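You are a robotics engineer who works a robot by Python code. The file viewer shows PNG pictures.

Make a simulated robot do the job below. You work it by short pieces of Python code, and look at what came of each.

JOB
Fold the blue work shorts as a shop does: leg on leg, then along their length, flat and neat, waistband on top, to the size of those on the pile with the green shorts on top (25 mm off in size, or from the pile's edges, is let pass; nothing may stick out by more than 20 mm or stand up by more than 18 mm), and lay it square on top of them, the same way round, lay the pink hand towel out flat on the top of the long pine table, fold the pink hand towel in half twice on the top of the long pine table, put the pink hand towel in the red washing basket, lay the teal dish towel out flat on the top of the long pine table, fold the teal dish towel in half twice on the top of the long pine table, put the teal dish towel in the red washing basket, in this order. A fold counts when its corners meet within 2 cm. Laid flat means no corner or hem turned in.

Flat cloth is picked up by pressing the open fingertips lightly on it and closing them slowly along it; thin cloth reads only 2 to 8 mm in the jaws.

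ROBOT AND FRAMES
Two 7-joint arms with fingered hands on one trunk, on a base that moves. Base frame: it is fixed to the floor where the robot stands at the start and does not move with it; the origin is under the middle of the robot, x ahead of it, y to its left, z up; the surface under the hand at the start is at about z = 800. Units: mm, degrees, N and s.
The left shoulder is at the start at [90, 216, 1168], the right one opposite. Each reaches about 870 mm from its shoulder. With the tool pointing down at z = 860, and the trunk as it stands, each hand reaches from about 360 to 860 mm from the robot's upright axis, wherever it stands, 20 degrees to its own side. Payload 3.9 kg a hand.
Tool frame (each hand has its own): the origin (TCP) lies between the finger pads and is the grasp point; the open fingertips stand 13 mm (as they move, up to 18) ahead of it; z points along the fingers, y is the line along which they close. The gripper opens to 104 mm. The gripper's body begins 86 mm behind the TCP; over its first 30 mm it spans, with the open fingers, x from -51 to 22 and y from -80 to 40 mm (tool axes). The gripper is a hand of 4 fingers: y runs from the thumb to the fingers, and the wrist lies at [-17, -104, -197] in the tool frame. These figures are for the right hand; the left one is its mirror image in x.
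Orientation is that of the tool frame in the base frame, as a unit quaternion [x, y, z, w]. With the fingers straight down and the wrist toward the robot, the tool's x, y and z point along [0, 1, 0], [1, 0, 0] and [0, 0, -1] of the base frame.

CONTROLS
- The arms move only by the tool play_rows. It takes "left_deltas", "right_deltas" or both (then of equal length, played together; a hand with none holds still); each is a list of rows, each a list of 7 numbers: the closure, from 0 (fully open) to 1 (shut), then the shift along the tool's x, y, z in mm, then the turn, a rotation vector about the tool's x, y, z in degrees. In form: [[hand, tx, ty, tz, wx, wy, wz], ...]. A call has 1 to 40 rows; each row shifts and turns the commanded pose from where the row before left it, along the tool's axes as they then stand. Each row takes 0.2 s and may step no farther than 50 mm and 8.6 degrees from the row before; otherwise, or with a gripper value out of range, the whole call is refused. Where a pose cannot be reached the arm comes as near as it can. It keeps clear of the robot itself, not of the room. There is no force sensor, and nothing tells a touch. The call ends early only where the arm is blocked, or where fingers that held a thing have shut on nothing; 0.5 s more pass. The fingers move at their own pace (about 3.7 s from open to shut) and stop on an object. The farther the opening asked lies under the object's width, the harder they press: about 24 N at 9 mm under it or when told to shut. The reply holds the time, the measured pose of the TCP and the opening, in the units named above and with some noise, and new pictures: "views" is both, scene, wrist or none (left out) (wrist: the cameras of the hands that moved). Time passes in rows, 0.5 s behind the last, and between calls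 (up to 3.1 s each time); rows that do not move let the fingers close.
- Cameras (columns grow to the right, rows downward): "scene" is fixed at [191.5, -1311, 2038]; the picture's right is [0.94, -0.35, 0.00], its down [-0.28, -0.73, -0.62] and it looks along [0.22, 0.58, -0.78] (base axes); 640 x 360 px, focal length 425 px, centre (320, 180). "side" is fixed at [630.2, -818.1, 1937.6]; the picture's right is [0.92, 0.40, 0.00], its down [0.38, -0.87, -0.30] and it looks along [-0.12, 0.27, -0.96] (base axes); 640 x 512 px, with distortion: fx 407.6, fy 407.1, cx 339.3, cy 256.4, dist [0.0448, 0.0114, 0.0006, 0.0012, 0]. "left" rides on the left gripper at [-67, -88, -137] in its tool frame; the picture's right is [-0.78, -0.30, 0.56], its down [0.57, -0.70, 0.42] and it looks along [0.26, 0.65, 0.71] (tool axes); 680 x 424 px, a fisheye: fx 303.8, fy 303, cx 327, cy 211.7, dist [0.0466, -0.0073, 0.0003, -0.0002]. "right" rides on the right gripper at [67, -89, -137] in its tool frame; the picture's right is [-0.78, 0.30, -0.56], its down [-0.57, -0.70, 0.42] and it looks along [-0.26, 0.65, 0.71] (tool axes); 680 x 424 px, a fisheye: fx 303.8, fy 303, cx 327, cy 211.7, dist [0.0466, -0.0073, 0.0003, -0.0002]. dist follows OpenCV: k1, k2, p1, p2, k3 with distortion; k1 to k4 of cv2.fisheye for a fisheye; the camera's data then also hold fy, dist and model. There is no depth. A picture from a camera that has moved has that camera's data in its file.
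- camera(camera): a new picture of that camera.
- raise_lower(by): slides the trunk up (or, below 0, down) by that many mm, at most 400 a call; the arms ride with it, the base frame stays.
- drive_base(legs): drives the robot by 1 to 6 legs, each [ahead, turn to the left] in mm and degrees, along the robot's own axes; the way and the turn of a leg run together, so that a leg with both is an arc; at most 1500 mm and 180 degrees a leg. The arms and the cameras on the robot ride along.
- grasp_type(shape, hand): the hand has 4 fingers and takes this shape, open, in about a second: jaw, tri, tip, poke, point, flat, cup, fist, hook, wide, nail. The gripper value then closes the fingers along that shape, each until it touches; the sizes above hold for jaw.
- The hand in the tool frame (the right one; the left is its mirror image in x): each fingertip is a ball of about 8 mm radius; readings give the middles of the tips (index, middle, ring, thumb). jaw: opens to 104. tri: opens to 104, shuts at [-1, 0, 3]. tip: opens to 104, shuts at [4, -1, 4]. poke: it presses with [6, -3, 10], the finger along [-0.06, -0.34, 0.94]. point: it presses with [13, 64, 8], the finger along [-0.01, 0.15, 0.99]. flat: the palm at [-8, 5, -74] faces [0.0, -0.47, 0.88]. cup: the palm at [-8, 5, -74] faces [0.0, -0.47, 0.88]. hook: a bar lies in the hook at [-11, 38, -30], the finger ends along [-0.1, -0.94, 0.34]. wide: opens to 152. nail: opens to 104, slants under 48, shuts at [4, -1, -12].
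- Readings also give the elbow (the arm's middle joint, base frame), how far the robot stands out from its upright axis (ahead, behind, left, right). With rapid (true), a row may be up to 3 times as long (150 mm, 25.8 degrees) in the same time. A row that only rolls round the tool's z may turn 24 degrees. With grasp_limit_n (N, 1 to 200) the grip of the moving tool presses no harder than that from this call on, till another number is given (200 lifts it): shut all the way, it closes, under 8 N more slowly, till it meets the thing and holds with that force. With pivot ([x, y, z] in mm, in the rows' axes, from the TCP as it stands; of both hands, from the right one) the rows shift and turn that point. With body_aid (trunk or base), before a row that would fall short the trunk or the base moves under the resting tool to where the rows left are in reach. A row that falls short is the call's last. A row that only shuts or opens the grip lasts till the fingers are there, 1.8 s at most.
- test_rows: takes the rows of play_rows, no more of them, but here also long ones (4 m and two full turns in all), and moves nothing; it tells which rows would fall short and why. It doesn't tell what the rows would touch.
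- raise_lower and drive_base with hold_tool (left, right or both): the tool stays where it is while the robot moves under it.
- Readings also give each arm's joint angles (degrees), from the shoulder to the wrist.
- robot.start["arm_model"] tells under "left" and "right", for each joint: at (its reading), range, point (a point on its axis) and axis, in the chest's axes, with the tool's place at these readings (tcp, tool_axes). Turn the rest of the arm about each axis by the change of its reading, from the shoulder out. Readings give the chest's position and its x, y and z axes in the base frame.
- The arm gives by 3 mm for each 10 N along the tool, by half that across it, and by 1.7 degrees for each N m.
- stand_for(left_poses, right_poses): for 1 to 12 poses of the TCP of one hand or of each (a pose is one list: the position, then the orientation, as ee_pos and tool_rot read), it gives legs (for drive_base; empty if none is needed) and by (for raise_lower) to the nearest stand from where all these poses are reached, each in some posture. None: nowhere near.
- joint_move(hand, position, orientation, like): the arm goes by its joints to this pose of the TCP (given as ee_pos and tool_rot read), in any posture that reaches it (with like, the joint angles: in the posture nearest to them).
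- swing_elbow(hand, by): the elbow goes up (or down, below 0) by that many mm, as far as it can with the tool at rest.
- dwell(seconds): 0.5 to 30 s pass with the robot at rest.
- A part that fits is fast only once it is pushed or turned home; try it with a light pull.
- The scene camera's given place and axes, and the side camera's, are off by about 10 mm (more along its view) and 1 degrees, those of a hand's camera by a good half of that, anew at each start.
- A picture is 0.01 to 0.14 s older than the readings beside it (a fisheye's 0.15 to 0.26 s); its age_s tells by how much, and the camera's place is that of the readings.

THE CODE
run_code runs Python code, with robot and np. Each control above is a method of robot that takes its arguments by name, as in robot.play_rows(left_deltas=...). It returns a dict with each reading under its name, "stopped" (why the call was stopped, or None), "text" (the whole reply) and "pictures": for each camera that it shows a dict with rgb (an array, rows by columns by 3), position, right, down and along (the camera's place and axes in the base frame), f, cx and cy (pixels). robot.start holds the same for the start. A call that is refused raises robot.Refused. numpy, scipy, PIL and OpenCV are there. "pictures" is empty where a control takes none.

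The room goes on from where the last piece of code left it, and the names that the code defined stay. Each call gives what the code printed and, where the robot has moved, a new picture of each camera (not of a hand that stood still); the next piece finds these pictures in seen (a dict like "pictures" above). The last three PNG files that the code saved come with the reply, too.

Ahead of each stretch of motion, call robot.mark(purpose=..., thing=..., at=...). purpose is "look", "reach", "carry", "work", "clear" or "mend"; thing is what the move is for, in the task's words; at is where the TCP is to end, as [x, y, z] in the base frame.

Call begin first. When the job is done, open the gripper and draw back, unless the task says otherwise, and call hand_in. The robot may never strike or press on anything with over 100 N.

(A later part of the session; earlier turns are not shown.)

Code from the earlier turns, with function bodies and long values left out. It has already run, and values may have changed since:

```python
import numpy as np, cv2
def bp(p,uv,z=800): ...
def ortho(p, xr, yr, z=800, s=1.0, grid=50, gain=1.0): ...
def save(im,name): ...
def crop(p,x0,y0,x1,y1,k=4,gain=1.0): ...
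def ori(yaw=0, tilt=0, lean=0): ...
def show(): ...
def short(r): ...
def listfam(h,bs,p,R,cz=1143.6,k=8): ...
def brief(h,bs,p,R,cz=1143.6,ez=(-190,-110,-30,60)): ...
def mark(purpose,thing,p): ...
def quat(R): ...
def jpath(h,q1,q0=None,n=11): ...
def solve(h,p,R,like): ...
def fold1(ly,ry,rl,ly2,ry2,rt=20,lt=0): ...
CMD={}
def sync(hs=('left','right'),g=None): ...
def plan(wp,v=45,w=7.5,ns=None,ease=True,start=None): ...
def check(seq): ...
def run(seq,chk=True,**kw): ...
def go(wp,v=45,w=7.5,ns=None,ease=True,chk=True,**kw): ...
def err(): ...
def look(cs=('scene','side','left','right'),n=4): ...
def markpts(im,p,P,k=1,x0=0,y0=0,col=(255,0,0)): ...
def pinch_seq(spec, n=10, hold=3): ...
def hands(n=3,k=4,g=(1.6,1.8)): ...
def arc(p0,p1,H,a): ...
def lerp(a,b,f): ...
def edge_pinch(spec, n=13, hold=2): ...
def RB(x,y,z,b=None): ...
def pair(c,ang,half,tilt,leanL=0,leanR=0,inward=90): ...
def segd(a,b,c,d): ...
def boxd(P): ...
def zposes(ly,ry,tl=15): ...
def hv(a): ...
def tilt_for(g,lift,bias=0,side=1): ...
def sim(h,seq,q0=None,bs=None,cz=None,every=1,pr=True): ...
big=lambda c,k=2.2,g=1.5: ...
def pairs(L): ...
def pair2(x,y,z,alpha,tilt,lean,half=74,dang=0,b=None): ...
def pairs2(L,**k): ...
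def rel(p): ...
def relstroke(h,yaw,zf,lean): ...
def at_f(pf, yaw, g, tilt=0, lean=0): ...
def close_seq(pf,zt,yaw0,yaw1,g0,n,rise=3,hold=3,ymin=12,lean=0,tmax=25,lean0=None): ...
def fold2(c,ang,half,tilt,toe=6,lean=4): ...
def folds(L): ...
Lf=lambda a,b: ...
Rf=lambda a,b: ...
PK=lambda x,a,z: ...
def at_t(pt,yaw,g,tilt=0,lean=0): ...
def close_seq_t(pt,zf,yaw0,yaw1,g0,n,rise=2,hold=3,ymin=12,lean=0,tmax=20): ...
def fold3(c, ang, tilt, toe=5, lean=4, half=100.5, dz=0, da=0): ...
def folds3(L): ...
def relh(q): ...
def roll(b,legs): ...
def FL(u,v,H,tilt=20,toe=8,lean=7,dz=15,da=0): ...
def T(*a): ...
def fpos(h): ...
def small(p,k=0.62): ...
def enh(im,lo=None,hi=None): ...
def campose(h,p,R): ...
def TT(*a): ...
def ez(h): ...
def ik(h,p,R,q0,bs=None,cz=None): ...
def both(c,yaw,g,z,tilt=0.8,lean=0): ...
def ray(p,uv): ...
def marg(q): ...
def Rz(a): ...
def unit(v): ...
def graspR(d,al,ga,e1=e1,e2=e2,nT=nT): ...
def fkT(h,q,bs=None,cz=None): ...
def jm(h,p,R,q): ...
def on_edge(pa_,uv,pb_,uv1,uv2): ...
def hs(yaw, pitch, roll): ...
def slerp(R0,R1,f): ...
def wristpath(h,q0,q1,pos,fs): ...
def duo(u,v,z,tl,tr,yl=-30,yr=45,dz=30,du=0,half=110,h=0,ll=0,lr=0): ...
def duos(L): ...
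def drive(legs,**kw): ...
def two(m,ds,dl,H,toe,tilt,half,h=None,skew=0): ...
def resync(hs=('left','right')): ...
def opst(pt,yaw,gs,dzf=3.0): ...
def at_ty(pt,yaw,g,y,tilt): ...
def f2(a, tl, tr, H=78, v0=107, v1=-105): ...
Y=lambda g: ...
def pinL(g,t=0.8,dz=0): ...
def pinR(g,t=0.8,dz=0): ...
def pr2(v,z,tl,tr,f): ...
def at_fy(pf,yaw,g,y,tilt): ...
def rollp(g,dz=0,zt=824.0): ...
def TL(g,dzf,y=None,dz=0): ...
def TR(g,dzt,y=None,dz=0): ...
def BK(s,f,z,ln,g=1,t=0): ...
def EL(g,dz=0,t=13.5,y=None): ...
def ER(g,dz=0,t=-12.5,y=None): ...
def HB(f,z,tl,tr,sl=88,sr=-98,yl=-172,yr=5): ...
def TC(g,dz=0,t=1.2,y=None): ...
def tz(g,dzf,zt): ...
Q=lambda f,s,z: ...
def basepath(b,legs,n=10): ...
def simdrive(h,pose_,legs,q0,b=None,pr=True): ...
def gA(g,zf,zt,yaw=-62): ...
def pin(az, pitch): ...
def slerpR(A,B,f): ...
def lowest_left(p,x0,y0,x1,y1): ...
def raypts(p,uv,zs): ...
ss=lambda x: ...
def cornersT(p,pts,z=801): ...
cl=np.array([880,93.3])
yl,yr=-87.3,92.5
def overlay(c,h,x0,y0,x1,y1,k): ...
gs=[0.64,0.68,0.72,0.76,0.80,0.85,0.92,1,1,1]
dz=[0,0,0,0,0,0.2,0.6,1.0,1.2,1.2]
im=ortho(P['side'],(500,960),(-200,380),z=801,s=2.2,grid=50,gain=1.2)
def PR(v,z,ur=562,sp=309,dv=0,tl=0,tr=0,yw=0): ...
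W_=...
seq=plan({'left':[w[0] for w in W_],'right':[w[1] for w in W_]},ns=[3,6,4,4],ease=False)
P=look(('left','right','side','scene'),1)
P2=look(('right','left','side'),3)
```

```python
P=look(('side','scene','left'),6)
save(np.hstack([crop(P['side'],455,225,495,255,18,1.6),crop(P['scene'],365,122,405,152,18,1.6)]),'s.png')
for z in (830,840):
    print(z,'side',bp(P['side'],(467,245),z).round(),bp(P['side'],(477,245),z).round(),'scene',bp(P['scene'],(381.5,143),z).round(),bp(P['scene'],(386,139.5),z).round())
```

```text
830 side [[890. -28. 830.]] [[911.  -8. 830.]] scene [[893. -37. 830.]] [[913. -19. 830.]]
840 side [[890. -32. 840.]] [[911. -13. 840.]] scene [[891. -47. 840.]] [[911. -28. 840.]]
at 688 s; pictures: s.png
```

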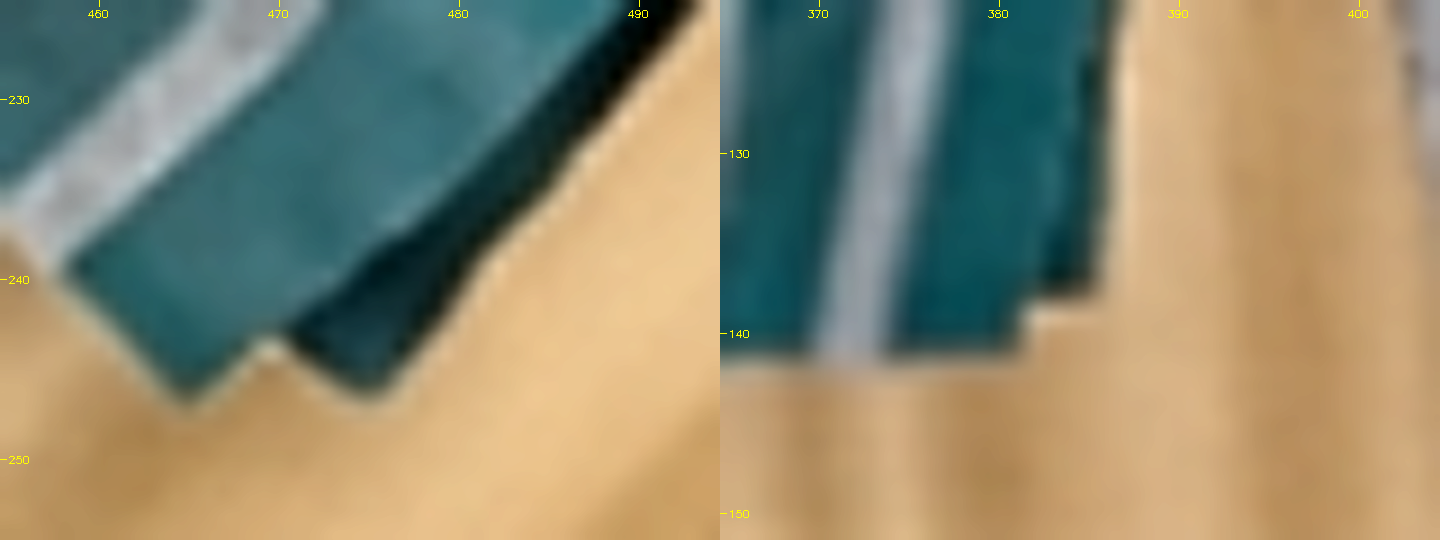

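```python
print('L near?',bp(P['left'],(668,210),838).round())
W_=[PR(-25,1056,560,314,0,0,0,0)]
seq=plan({'left':[w[0] for w in W_],'right':[w[1] for w in W_]},ns=[4],ease=False)
r=run(seq); show()
Pp=P; P=look(('left','right','side','scene'),1)
save(np.hstack([big('left',1.2,1.3),big('right',1.2,1.3)]),'l.png');save(crop(P['side'],360,90,560,290,5,1.4),'s.png');save(crop(P['scene'],280,30,420,180,7,1.3),'c.png')
```

```text
L near? [[550.   8. 838.]]
t 689.3 stopped None base [ 246.1 -129.7   -0.3] chest z 1228.9
left [ 875.3  -24.9 1055.5] ypr [-89.8  -0.1  -0.4] gap 2.3 q [68.0, 46.0, -53.0, 58.0, -69.0, 80.0, 111.0] elb [ 589.  230. 1200.]
   tips [[-8.1, 11.5, 4.2], [11.2, 8.1, 3.4], [30.2, 3.8, 0.2], [0.6, -2.8, 1.5]]
right [ 561.8  -24.9 1059.9] ypr [89.7  0.1  0.5] gap 5.2 q [76.0, 48.0, -68.0, 141.0, 77.0, -56.0, 21.0] elb [ 592. -482. 1234.]
   tips [[8.0, 10.1, 2.6], [-10.8, 9.4, 3.6], [-30.5, 6.1, 1.9], [0.4, -2.1, 0.5]]
at 690 s; pictures: scene, right, left, side, l.png, s.png, c.png
```

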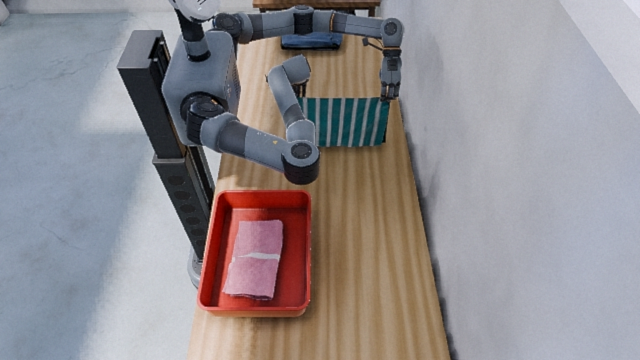

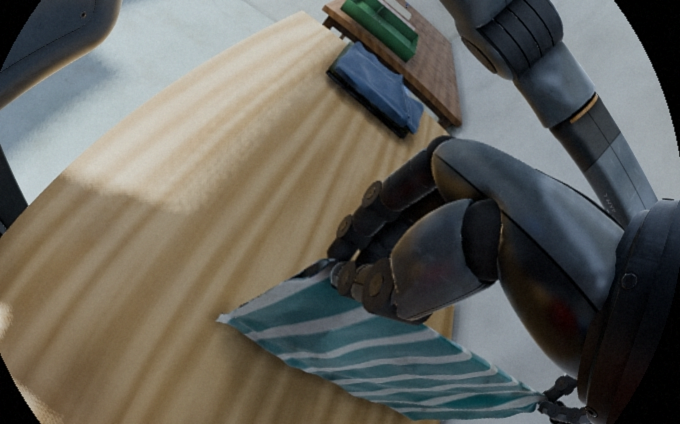

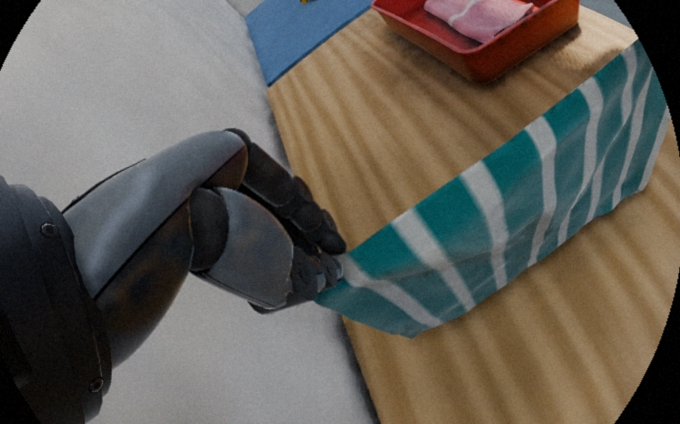

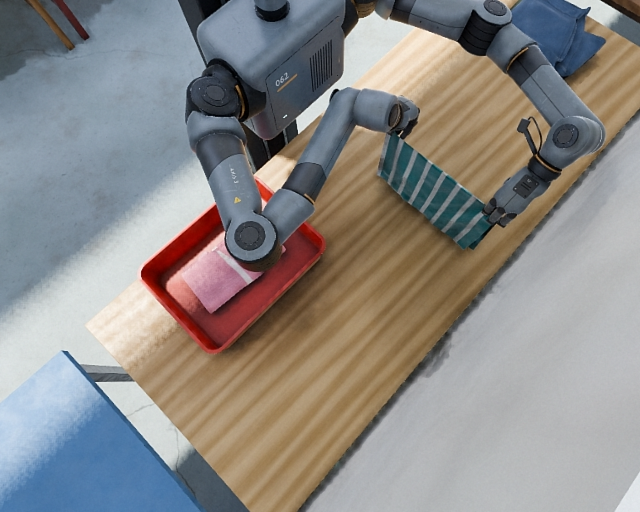

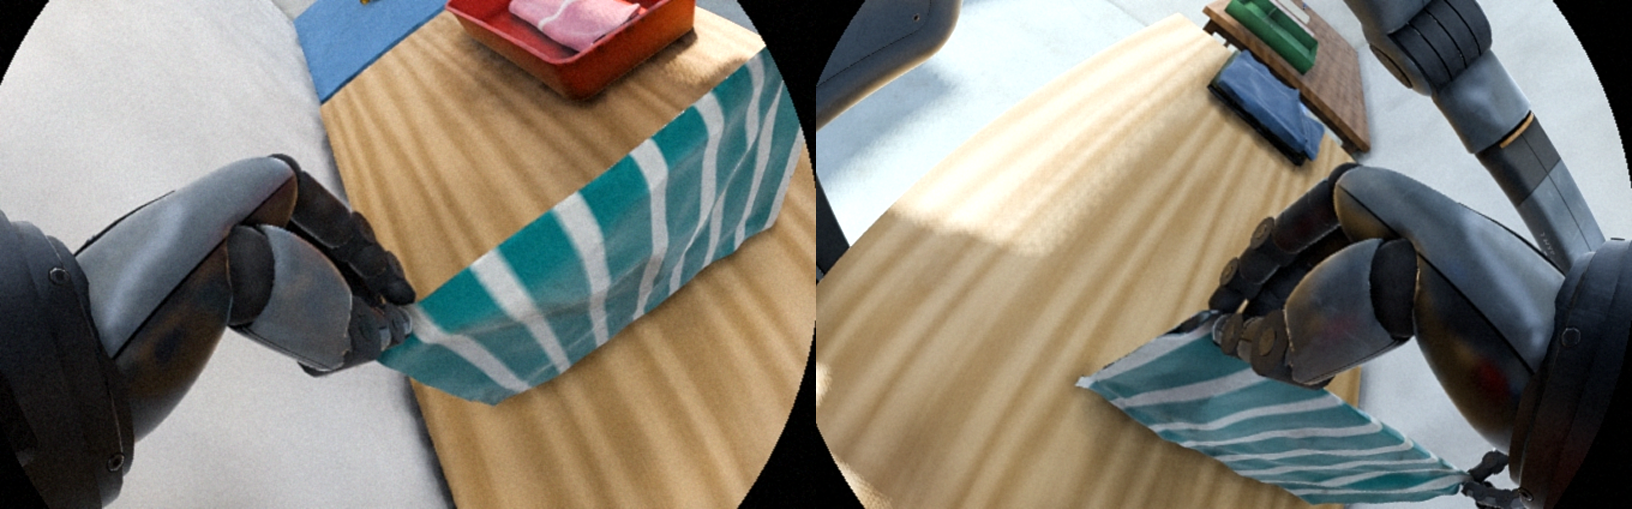

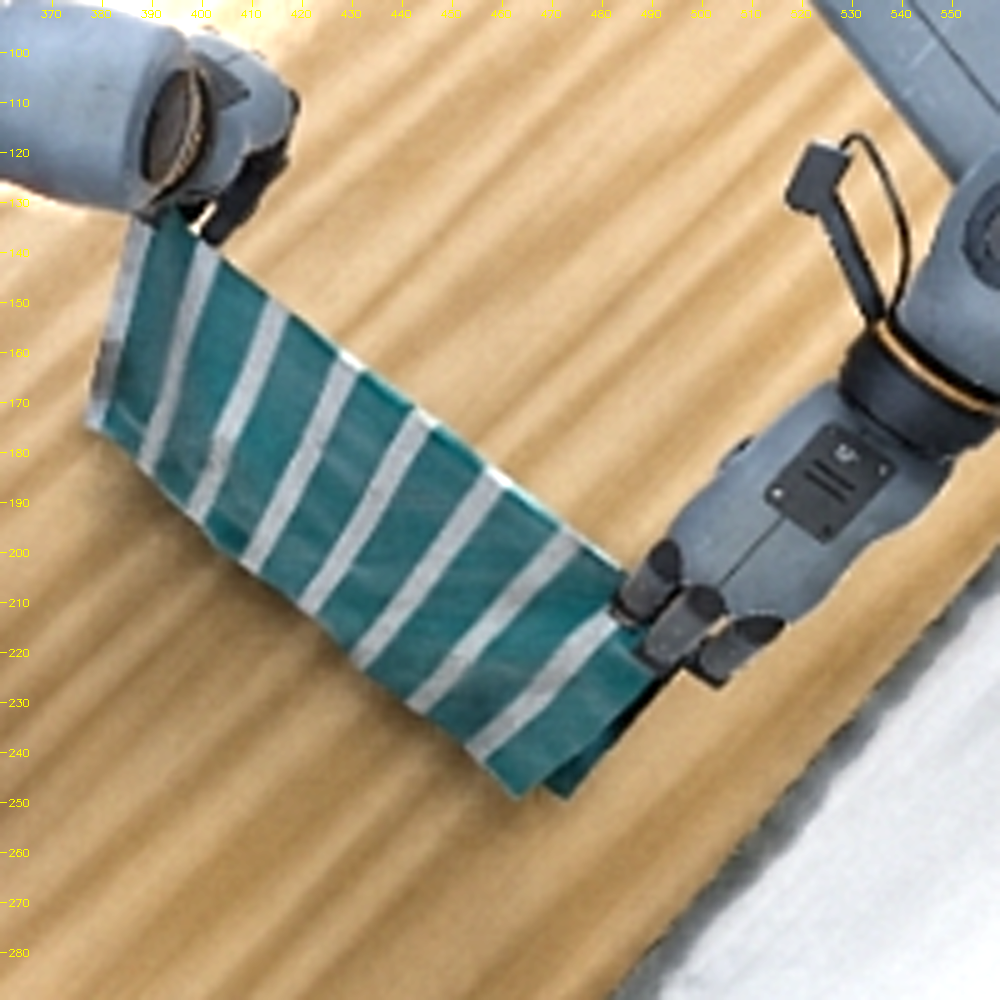

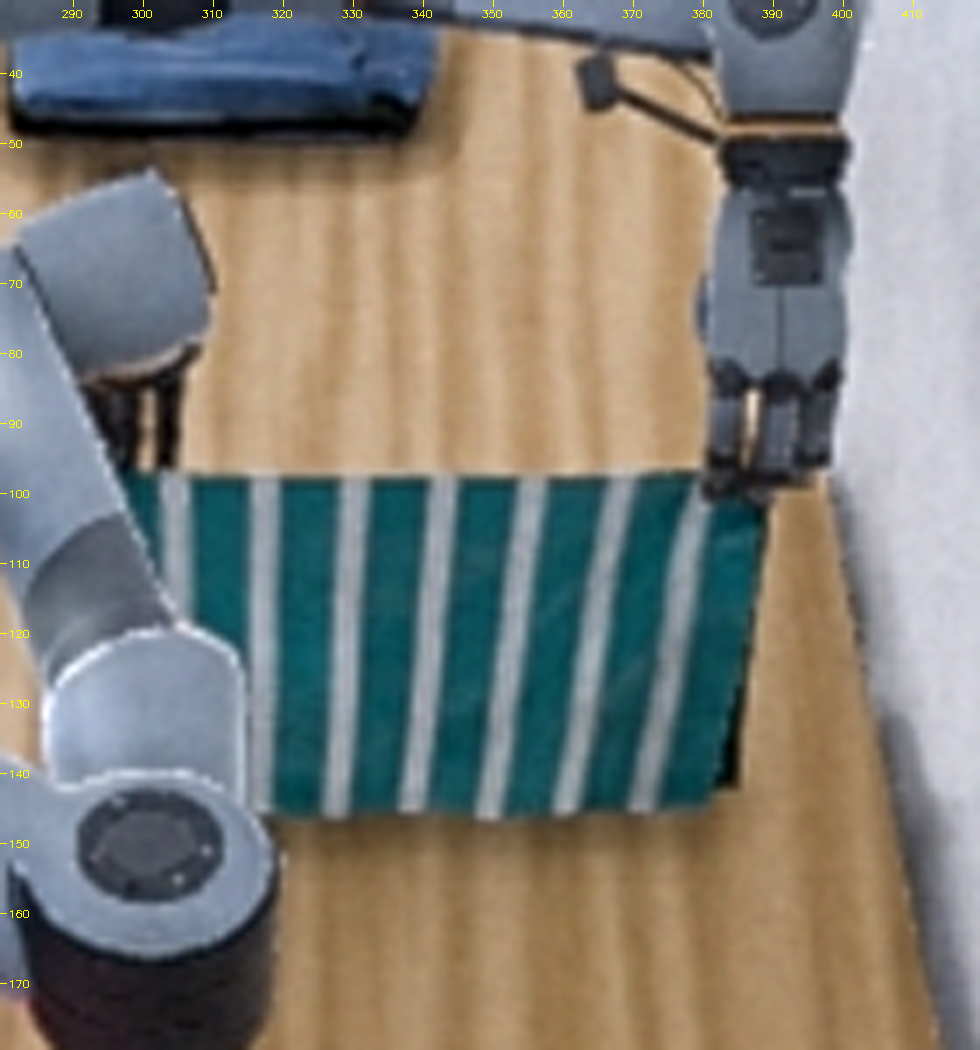

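```python
W_=[PR(15,1060,562,313,0,0,0,0),PR(60,1060,564,313,0,0,0,0),PR(60,1050,564,313,0,0,0,0)]
seq=plan({'left':[w[0] for w in W_],'right':[w[1] for w in W_]},ns=[4,4,2],ease=True)
mark('mend','teal dish towel',np.array([564,60,830.]))
print(check(seq))
r=run(seq)
Pp=P; P=look(('left','right','side','scene'),1)
save(np.hstack([big('left',1.2,1.3),big('right',1.2,1.3)]),'l.png');save(crop(P['side'],380,70,580,270,5,1.4),'s.png'); show()
```

```text
None
t 692.6 stopped None base [ 246.2 -129.7   -0.3] chest z 1231.7
left [ 877.9   60.6 1049.1] ypr [-89.8  -0.1  -0.4] gap 2.3 q [65.0, 53.0, -52.0, 55.0, -67.0, 84.0, 102.0] elb [ 570.  260. 1201.]
   tips [[-8.1, 11.5, 4.2], [11.2, 8.1, 3.4], [30.2, 3.8, 0.2], [0.6, -2.8, 1.5]]
right [ 565.5   60.9 1053.7] ypr [89.7  0.2  0.3] gap 5.2 q [82.0, 31.0, -73.0, 127.0, 71.0, -56.0, 26.0] elb [ 622. -394. 1231.]
   tips [[8.0, 10.1, 2.6], [-10.8, 9.4, 3.6], [-30.5, 6.1, 1.9], [0.4, -2.1, 0.5]]
at 694 s; pictures: scene, right, left, side, l.png, s.png
```

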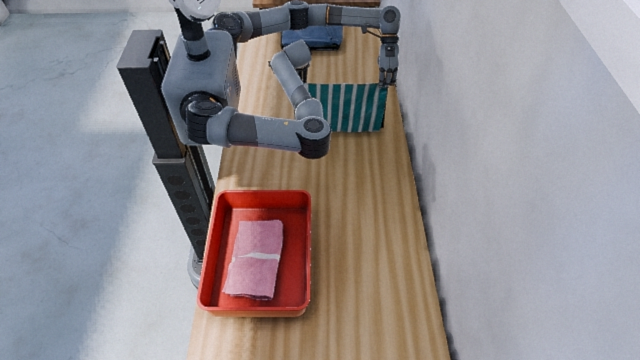

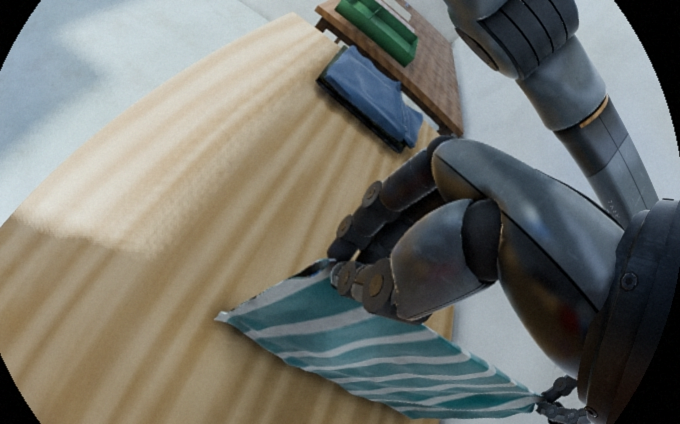

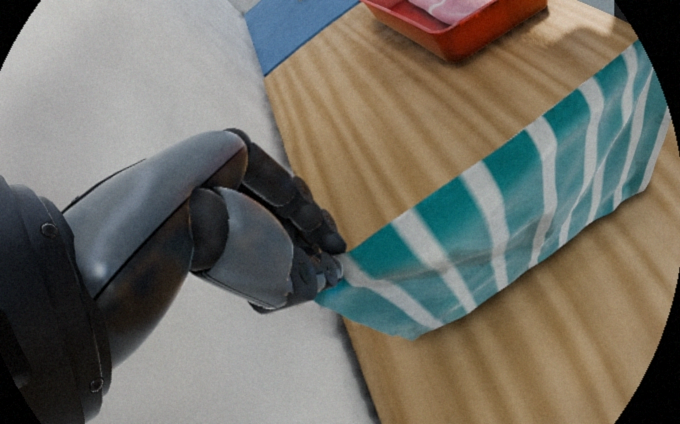

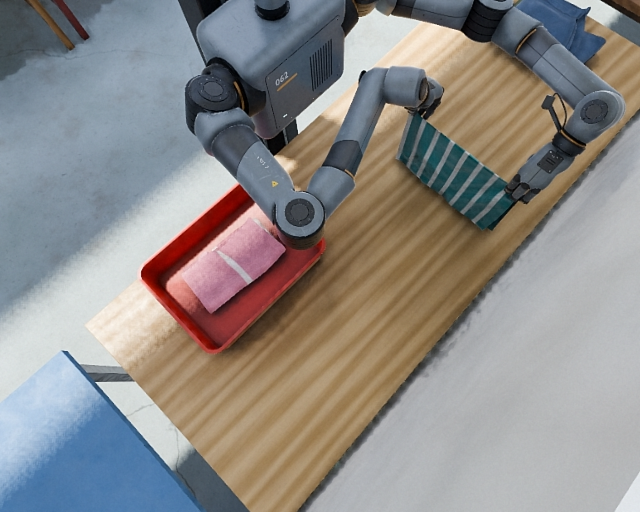

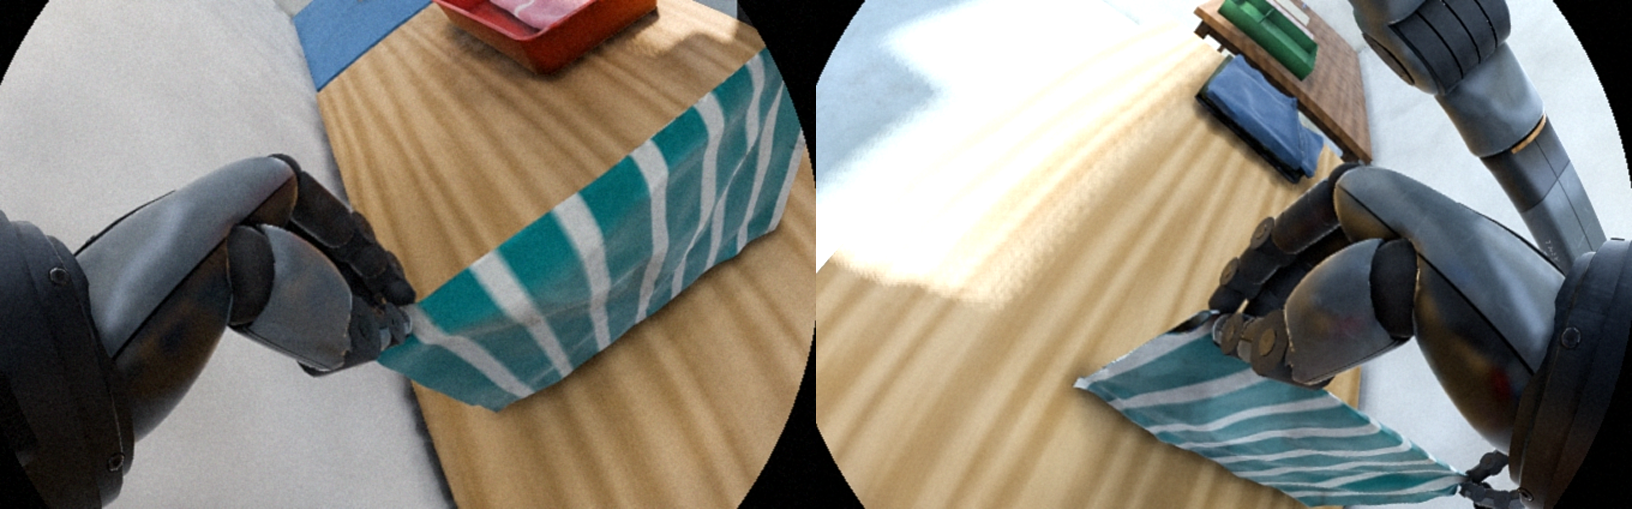

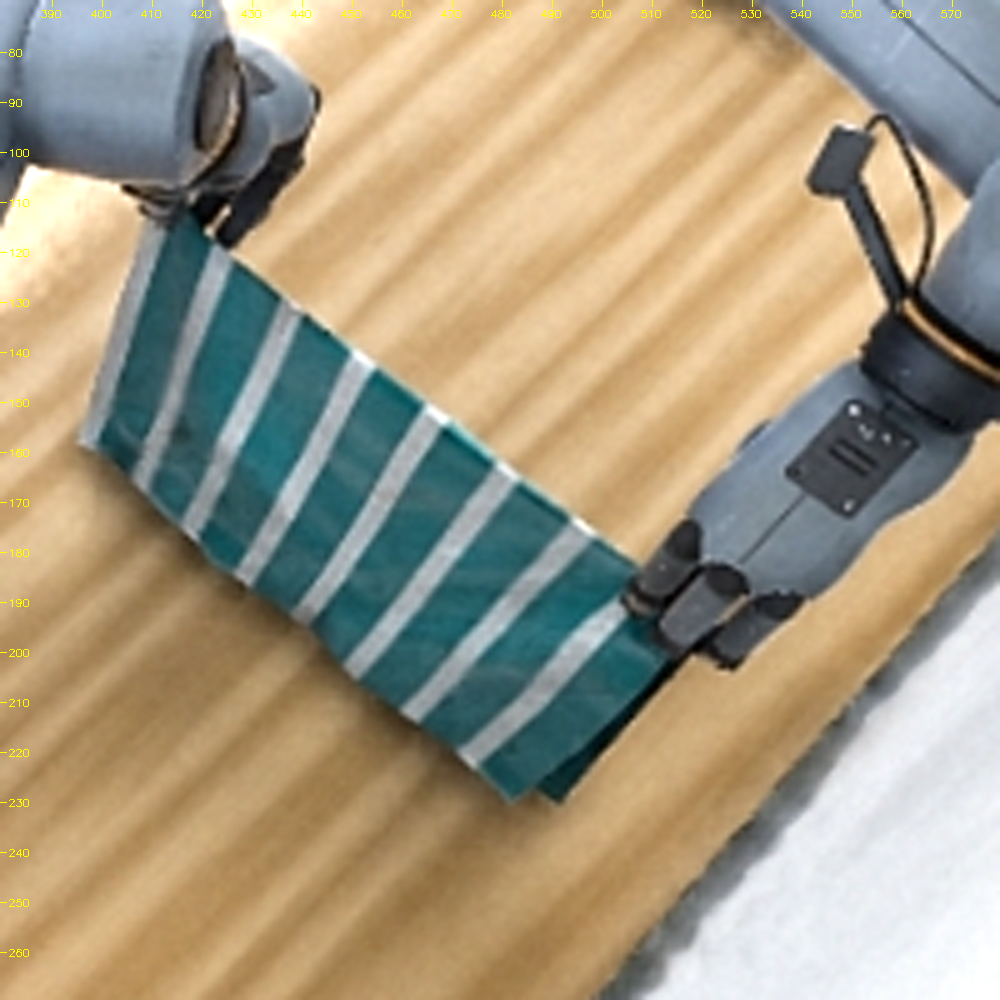

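```python
W_=[PR(60,1010,564,313,0,0,0,0)]
seq=plan({'left':[w[0] for w in W_],'right':[w[1] for w in W_]},ns=[5],ease=False)
r=run(seq)
Pp=P; P=look(('left','right','side','scene'),1)
save(np.hstack([big('left',1.2,1.3),big('right',1.2,1.3)]),'l.png');save(crop(P['side'],380,70,580,270,5,1.4),'s.png')
```

```text
at 695 s; pictures: scene, right, left, side, l.png, s.png
```

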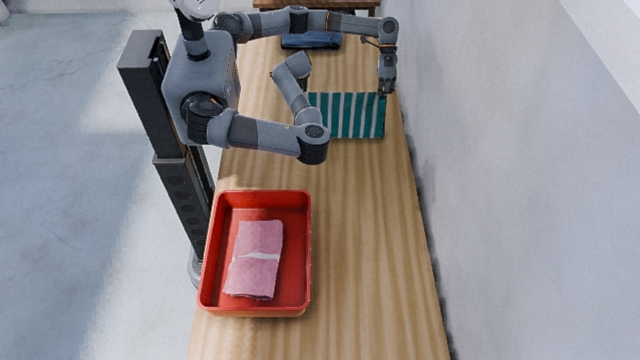

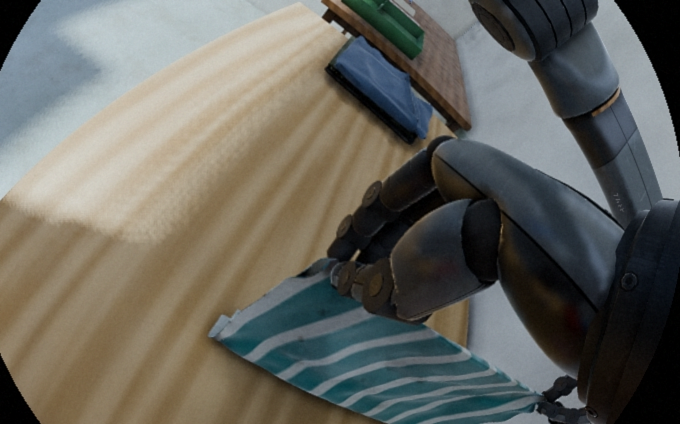

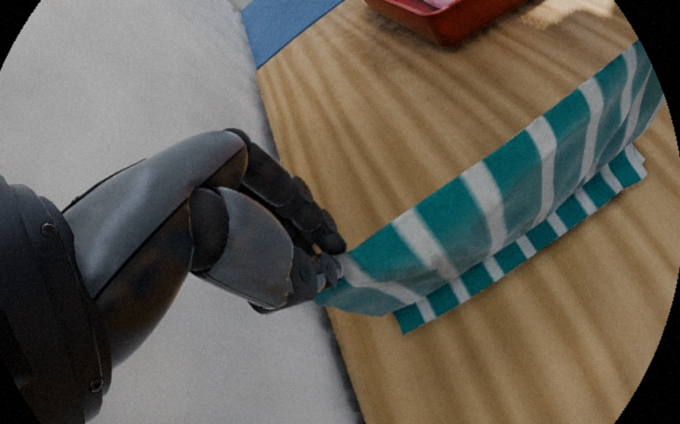

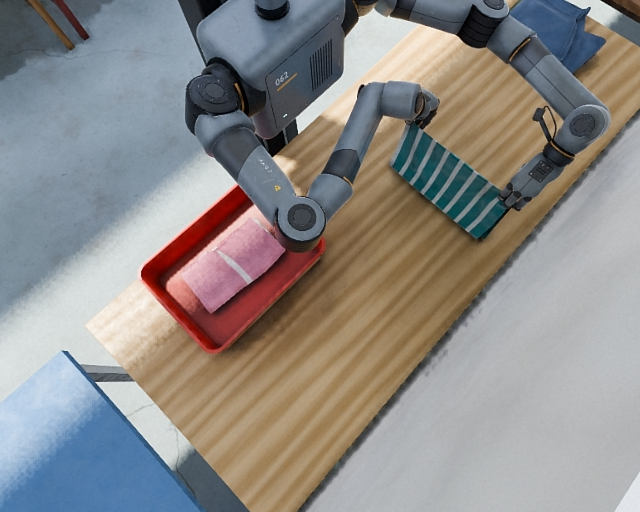

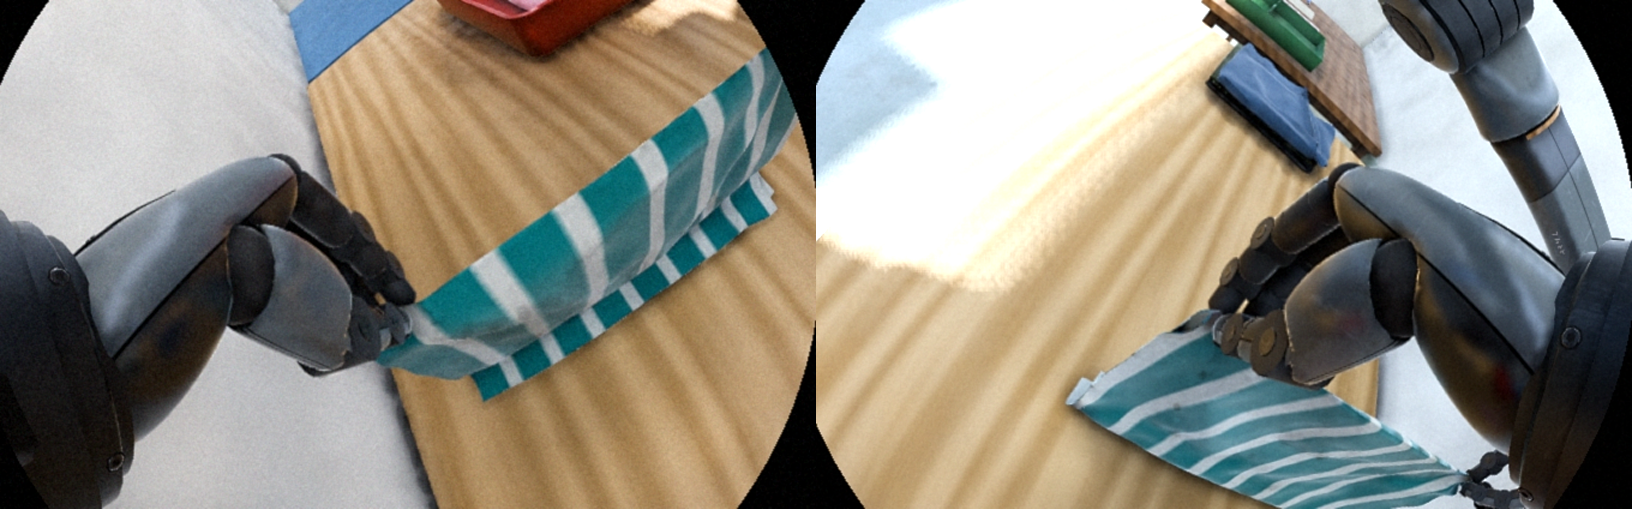

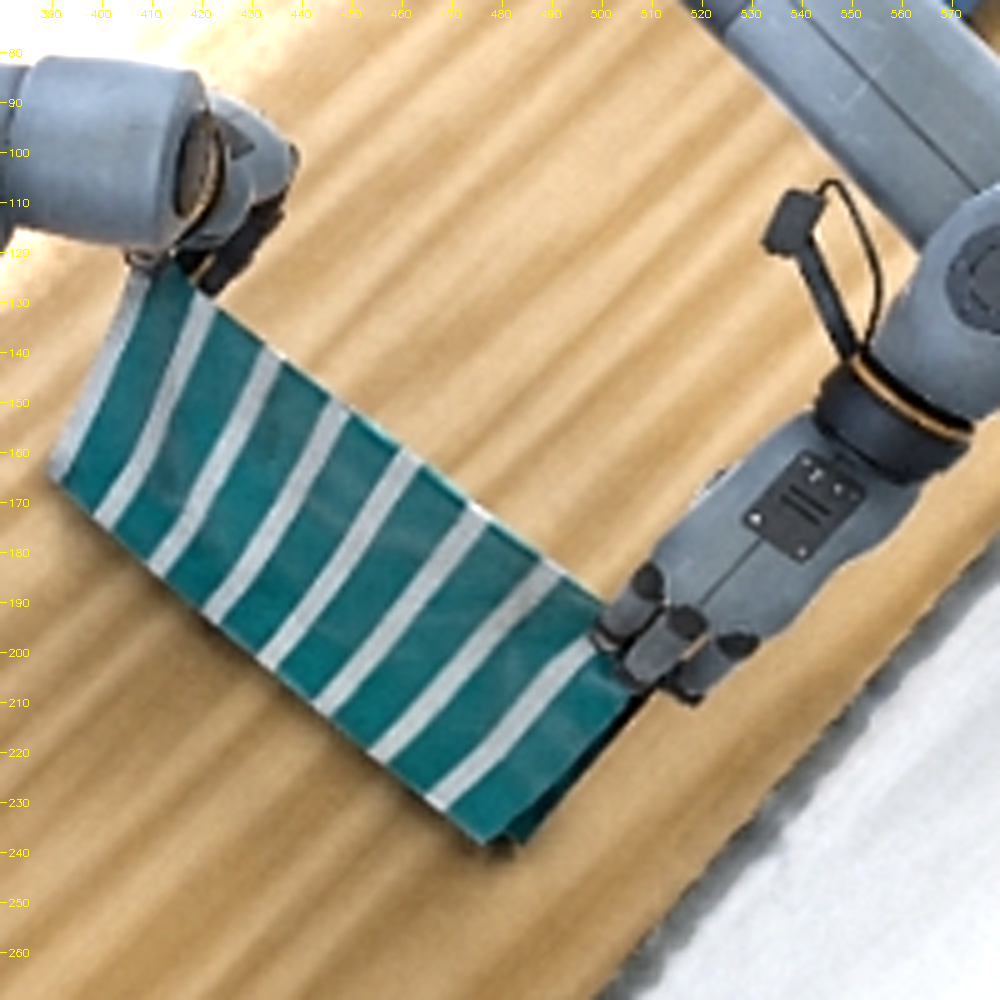

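```python
P=look(('left','right','side'),6)
save(np.hstack([crop(P['left'],590,120,670,210,8,1.7),crop(P['left'],370,280,450,370,8,1.7)]),'l.png')
save(crop(P['right'],190,290,270,360,12,1.6),'r.png')
save(ortho(P['left'],(500,960),(-20,140),z=802,s=2.5,grid=25,gain=1.5),'o.png')
```

```text
at 695 s; pictures: l.png, r.png, o.png
```

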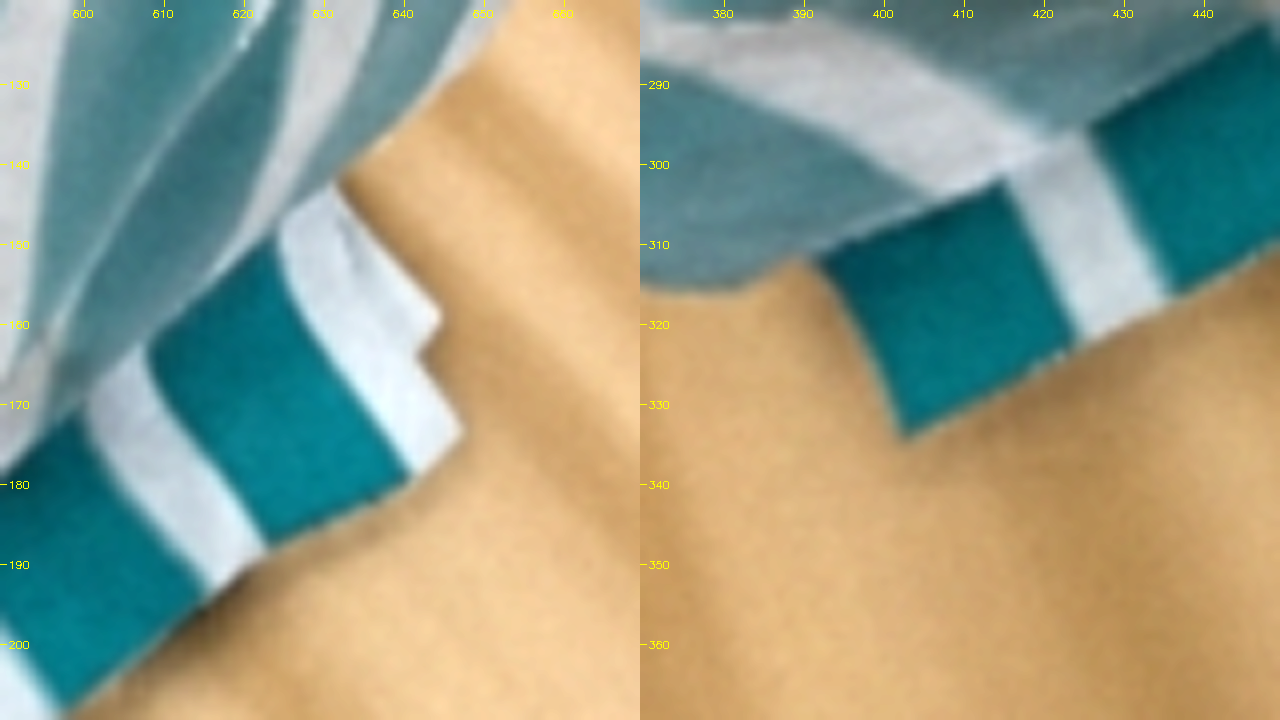

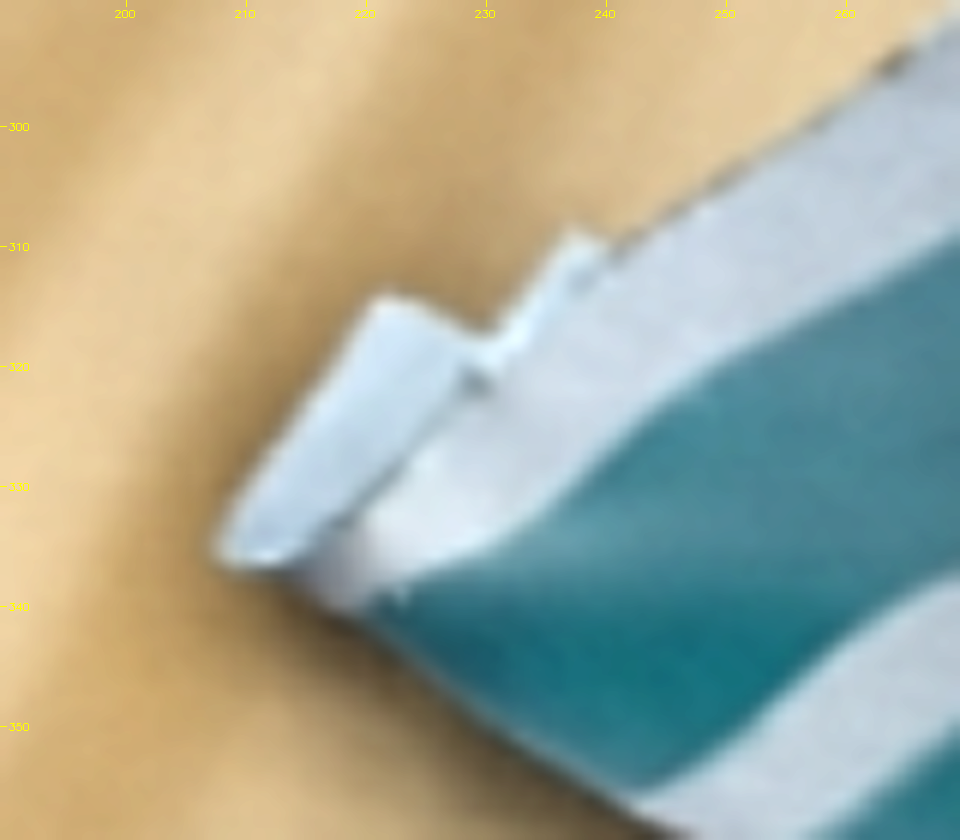

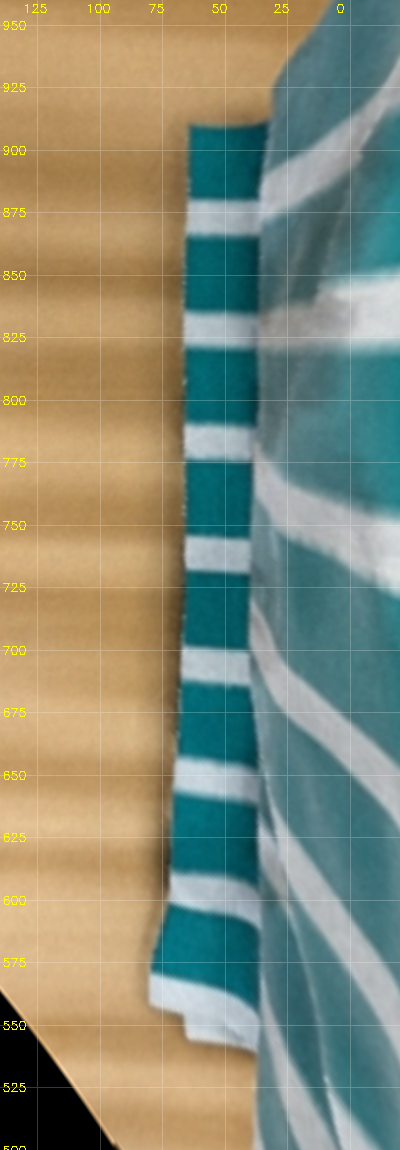

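```python
print(bp(P['right'],(221,314),802).round(),bp(P['right'],(237,309),804).round())
W_=[PR(75,1050,564,313),PR(120,1060,564,313),PR(140,1054,564,313),PR(120,1022,563,313),PR(45,950,561,312),PR(-45,868,559,312),PR(-100,830,558,312),PR(-124,820,558,312)]
seq=plan({'left':[w[0] for w in W_],'right':[w[1] for w in W_]},ns=[3,3,3,3,5,5,3,2],ease=False)
o=sim('right',seq['right'],every=3); o=sim('left',seq['left'],every=3); print(check(seq))
```

```text
[[545.  59. 802.]] [[558.  73. 804.]]
0 [ 564.   62. 1029.] e 0.0 [80, 29, -76, 126, 67, -55, 26] el [ 621. -392. 1217.] wr [ 581.  -42. 1225.] box 204.0
3 [ 564.   88. 1056.] e 0.0 [84, 25, -73, 121, 71, -57, 26] el [ 625. -366. 1233.] wr [ 581.  -17. 1253.] box 204.0
6 [ 564.  129. 1061.] e 0.0 [87, 17, -73, 113, 72, -57, 26] el [ 625. -324. 1237.] wr [ 581.   25. 1257.] box 206.0
9 [ 564.  137. 1048.] e 0.0 [87, 16, -74, 112, 70, -56, 27] el [ 624. -317. 1231.] wr [ 581.   32. 1245.] box 207.0
12 [ 563.  109. 1011.] e 0.0 [82, 20, -79, 116, 65, -53, 27] el [ 623. -345. 1212.] wr [ 579.    5. 1207.] box 203.0
15 [561.  62. 967.] e 0.0 [76, 28, -84, 123, 58, -50, 27] el [ 616. -392. 1189.] wr [ 578.  -43. 1163.] box 202.0
18 [560.  10. 918.] e 0.0 [69, 36, -90, 128, 50, -46, 25] el [ 599. -441. 1167.] wr [ 577.  -94. 1115.] box 201.0
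21 [559. -45. 870.] e 0.0 [63, 44, -95, 130, 43, -40, 21] el [ 571. -490. 1152.] wr [ 576. -149. 1066.] box 200.0
24 [ 558. -100.  832.] e 0.0 [58, 53, -99, 131, 39, -34, 15] el [ 542. -531. 1152.] wr [ 575. -204. 1028.] box 201.0
26 [ 558. -124.  822.] e 0.0 [57, 57, -101, 132, 39, -31, 12] el [ 530. -547. 1159.] wr [ 575. -228. 1018.] box 203.0
0 [ 877.   62. 1027.] e 0.0 [63, 53, -52, 56, -67, 83, 100] el [ 566.  260. 1192.] wr [ 894.  167. 1224.] box 545.0
3 [ 877.   88. 1055.] e 0.0 [64, 55, -51, 54, -66, 87, 99] el [ 563.  267. 1205.] wr [ 894.  192. 1251.] box 554.0
6 [ 877.  129. 1059.] e 0.0 [64, 57, -50, 50, -65, 90, 94] el [ 557.  275. 1210.] wr [ 894.  234. 1256.] box 570.0
9 [ 877.  137. 1047.] e 0.0 [63, 57, -51, 50, -65, 89, 93] el [ 555.  277. 1206.] wr [ 894.  241. 1243.] box 573.0
12 [ 875.  109. 1009.] e 0.0 [60, 55, -51, 52, -66, 84, 94] el [ 555.  272. 1188.] wr [ 892.  214. 1206.] box 560.0
15 [874.  62. 965.] e 0.0 [58, 51, -53, 54, -68, 78, 96] el [ 560.  258. 1167.] wr [ 890.  166. 1162.] box 542.0
18 [872.  10. 917.] e 0.0 [56, 44, -55, 53, -70, 72, 97] el [ 569.  232. 1144.] wr [ 889.  115. 1113.] box 526.0
21 [871. -45. 868.] e 0.0 [56, 35, -58, 48, -72, 67, 97] el [ 578.  195. 1122.] wr [ 888.   59. 1065.] box 515.0
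24 [ 870. -100.  830.] e 0.0 [57, 26, -60, 39, -73, 62, 96] el [ 586.  147. 1107.] wr [ 887.    4. 1027.] box 511.0
26 [ 870. -124.  820.] e 0.0 [58, 21, -61, 35, -73, 61, 96] el [ 589.  125. 1105.] wr [ 887.  -20. 1017.] box 512.0
None
at 695 s; pictures: scene, side
```

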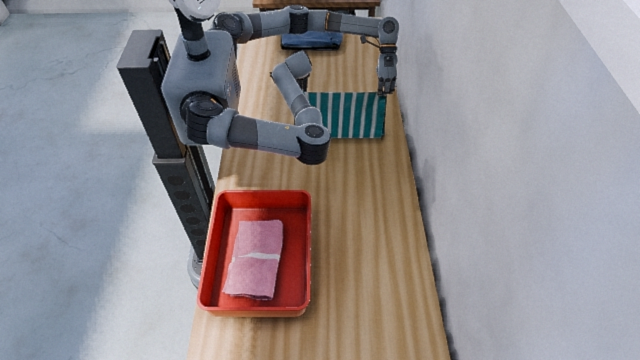

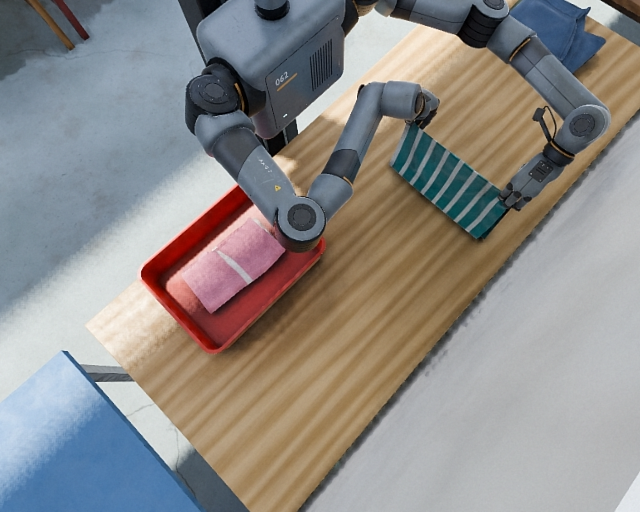

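```python
show()
print(type(seq), [ (k,len(v)) for k,v in seq.items()] if isinstance(seq,dict) else len(seq))
import inspect
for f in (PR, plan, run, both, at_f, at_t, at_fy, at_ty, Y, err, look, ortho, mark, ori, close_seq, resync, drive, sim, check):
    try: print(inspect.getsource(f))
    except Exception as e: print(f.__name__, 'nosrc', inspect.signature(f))
```

```text
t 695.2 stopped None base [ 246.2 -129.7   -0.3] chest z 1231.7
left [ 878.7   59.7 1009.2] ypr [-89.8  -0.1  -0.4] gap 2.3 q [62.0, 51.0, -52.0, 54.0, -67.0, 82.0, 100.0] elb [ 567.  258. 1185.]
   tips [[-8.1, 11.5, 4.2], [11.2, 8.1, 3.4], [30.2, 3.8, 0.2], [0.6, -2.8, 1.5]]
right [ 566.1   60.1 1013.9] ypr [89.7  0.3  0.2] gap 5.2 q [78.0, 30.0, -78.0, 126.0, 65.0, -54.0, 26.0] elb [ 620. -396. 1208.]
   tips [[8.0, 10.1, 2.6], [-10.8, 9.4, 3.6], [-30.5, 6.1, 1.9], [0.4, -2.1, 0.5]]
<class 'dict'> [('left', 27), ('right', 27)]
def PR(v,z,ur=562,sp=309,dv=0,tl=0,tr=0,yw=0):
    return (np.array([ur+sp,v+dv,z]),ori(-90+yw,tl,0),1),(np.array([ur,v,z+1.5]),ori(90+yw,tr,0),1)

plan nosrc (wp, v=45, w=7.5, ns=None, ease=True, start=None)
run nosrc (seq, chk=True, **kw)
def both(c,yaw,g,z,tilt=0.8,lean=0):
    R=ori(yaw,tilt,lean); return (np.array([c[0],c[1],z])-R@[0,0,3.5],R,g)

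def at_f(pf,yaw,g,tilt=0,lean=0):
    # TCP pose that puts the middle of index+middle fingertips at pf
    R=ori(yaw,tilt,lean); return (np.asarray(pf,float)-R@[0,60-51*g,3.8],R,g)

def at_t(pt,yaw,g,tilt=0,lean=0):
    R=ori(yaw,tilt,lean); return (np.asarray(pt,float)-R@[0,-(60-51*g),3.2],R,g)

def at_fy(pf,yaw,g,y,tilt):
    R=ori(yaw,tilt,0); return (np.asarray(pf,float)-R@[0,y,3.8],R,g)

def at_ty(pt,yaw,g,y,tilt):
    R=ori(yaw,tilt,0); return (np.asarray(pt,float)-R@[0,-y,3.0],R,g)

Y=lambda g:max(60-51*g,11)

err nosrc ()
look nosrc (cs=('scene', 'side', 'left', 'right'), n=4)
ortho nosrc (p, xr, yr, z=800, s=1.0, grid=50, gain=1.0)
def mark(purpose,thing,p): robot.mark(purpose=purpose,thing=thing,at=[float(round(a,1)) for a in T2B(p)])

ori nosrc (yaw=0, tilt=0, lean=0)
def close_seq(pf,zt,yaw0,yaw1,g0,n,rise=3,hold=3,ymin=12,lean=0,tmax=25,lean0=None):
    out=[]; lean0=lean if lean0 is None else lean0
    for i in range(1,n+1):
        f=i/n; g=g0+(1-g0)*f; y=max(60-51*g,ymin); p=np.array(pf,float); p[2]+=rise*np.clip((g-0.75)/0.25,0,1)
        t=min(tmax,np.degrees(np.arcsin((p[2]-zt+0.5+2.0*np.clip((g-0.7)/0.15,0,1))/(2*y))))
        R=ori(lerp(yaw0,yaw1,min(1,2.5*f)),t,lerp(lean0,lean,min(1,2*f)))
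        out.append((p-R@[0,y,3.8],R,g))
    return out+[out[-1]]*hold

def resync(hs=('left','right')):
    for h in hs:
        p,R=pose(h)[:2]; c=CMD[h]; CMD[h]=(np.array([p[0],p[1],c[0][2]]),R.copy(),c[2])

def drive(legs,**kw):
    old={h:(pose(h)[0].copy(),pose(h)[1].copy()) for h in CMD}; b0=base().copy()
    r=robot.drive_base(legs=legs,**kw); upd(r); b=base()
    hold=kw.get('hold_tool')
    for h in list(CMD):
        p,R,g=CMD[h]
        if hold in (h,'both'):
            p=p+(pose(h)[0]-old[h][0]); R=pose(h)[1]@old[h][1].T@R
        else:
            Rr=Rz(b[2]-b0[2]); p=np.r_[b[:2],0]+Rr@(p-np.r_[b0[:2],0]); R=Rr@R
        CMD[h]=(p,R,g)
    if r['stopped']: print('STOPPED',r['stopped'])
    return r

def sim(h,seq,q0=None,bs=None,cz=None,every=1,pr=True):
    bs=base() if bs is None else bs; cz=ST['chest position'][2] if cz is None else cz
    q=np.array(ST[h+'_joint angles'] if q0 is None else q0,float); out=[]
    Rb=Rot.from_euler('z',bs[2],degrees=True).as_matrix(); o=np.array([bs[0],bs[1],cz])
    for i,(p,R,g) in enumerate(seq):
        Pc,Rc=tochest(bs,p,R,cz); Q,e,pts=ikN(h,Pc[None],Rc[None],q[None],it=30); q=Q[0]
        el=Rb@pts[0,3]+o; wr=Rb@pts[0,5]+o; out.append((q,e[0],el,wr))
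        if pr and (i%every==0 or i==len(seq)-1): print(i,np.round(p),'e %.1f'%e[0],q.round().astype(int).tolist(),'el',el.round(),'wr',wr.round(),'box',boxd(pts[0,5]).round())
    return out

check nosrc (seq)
at 695 s; pictures: none, as the robot has not moved
```

```python
P=look()
print([ (np.round(p).tolist()) for p,R,g in seq['left']])
save(big('side',2,1.2),'a.png') if False else None
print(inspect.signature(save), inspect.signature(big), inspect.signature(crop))
```

```text
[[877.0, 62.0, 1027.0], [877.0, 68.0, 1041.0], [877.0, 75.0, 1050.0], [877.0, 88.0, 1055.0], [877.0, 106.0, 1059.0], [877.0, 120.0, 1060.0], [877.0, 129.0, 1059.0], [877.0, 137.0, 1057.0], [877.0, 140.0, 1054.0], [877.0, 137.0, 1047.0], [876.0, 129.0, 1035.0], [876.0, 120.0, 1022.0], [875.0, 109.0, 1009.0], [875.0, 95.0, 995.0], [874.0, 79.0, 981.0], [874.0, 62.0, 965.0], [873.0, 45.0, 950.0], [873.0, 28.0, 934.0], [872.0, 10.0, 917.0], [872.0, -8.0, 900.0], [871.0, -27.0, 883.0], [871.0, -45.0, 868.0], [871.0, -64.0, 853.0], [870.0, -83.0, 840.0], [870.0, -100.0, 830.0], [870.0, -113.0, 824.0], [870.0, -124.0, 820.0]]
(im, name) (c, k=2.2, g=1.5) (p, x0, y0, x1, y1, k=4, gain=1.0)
at 695 s; pictures: none, as the robot has not moved
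```

```python
save(crop(P['side'],300,0,640,300,3,1.2),'a.png'); save(crop(P['scene'],200,0,520,200,3,1.2),'b.png'); save(crop(P['right'],0,0,680,424,1.5,1.2),'c.png')
```

```text
at 695 s; pictures: a.png, b.png, c.png
```

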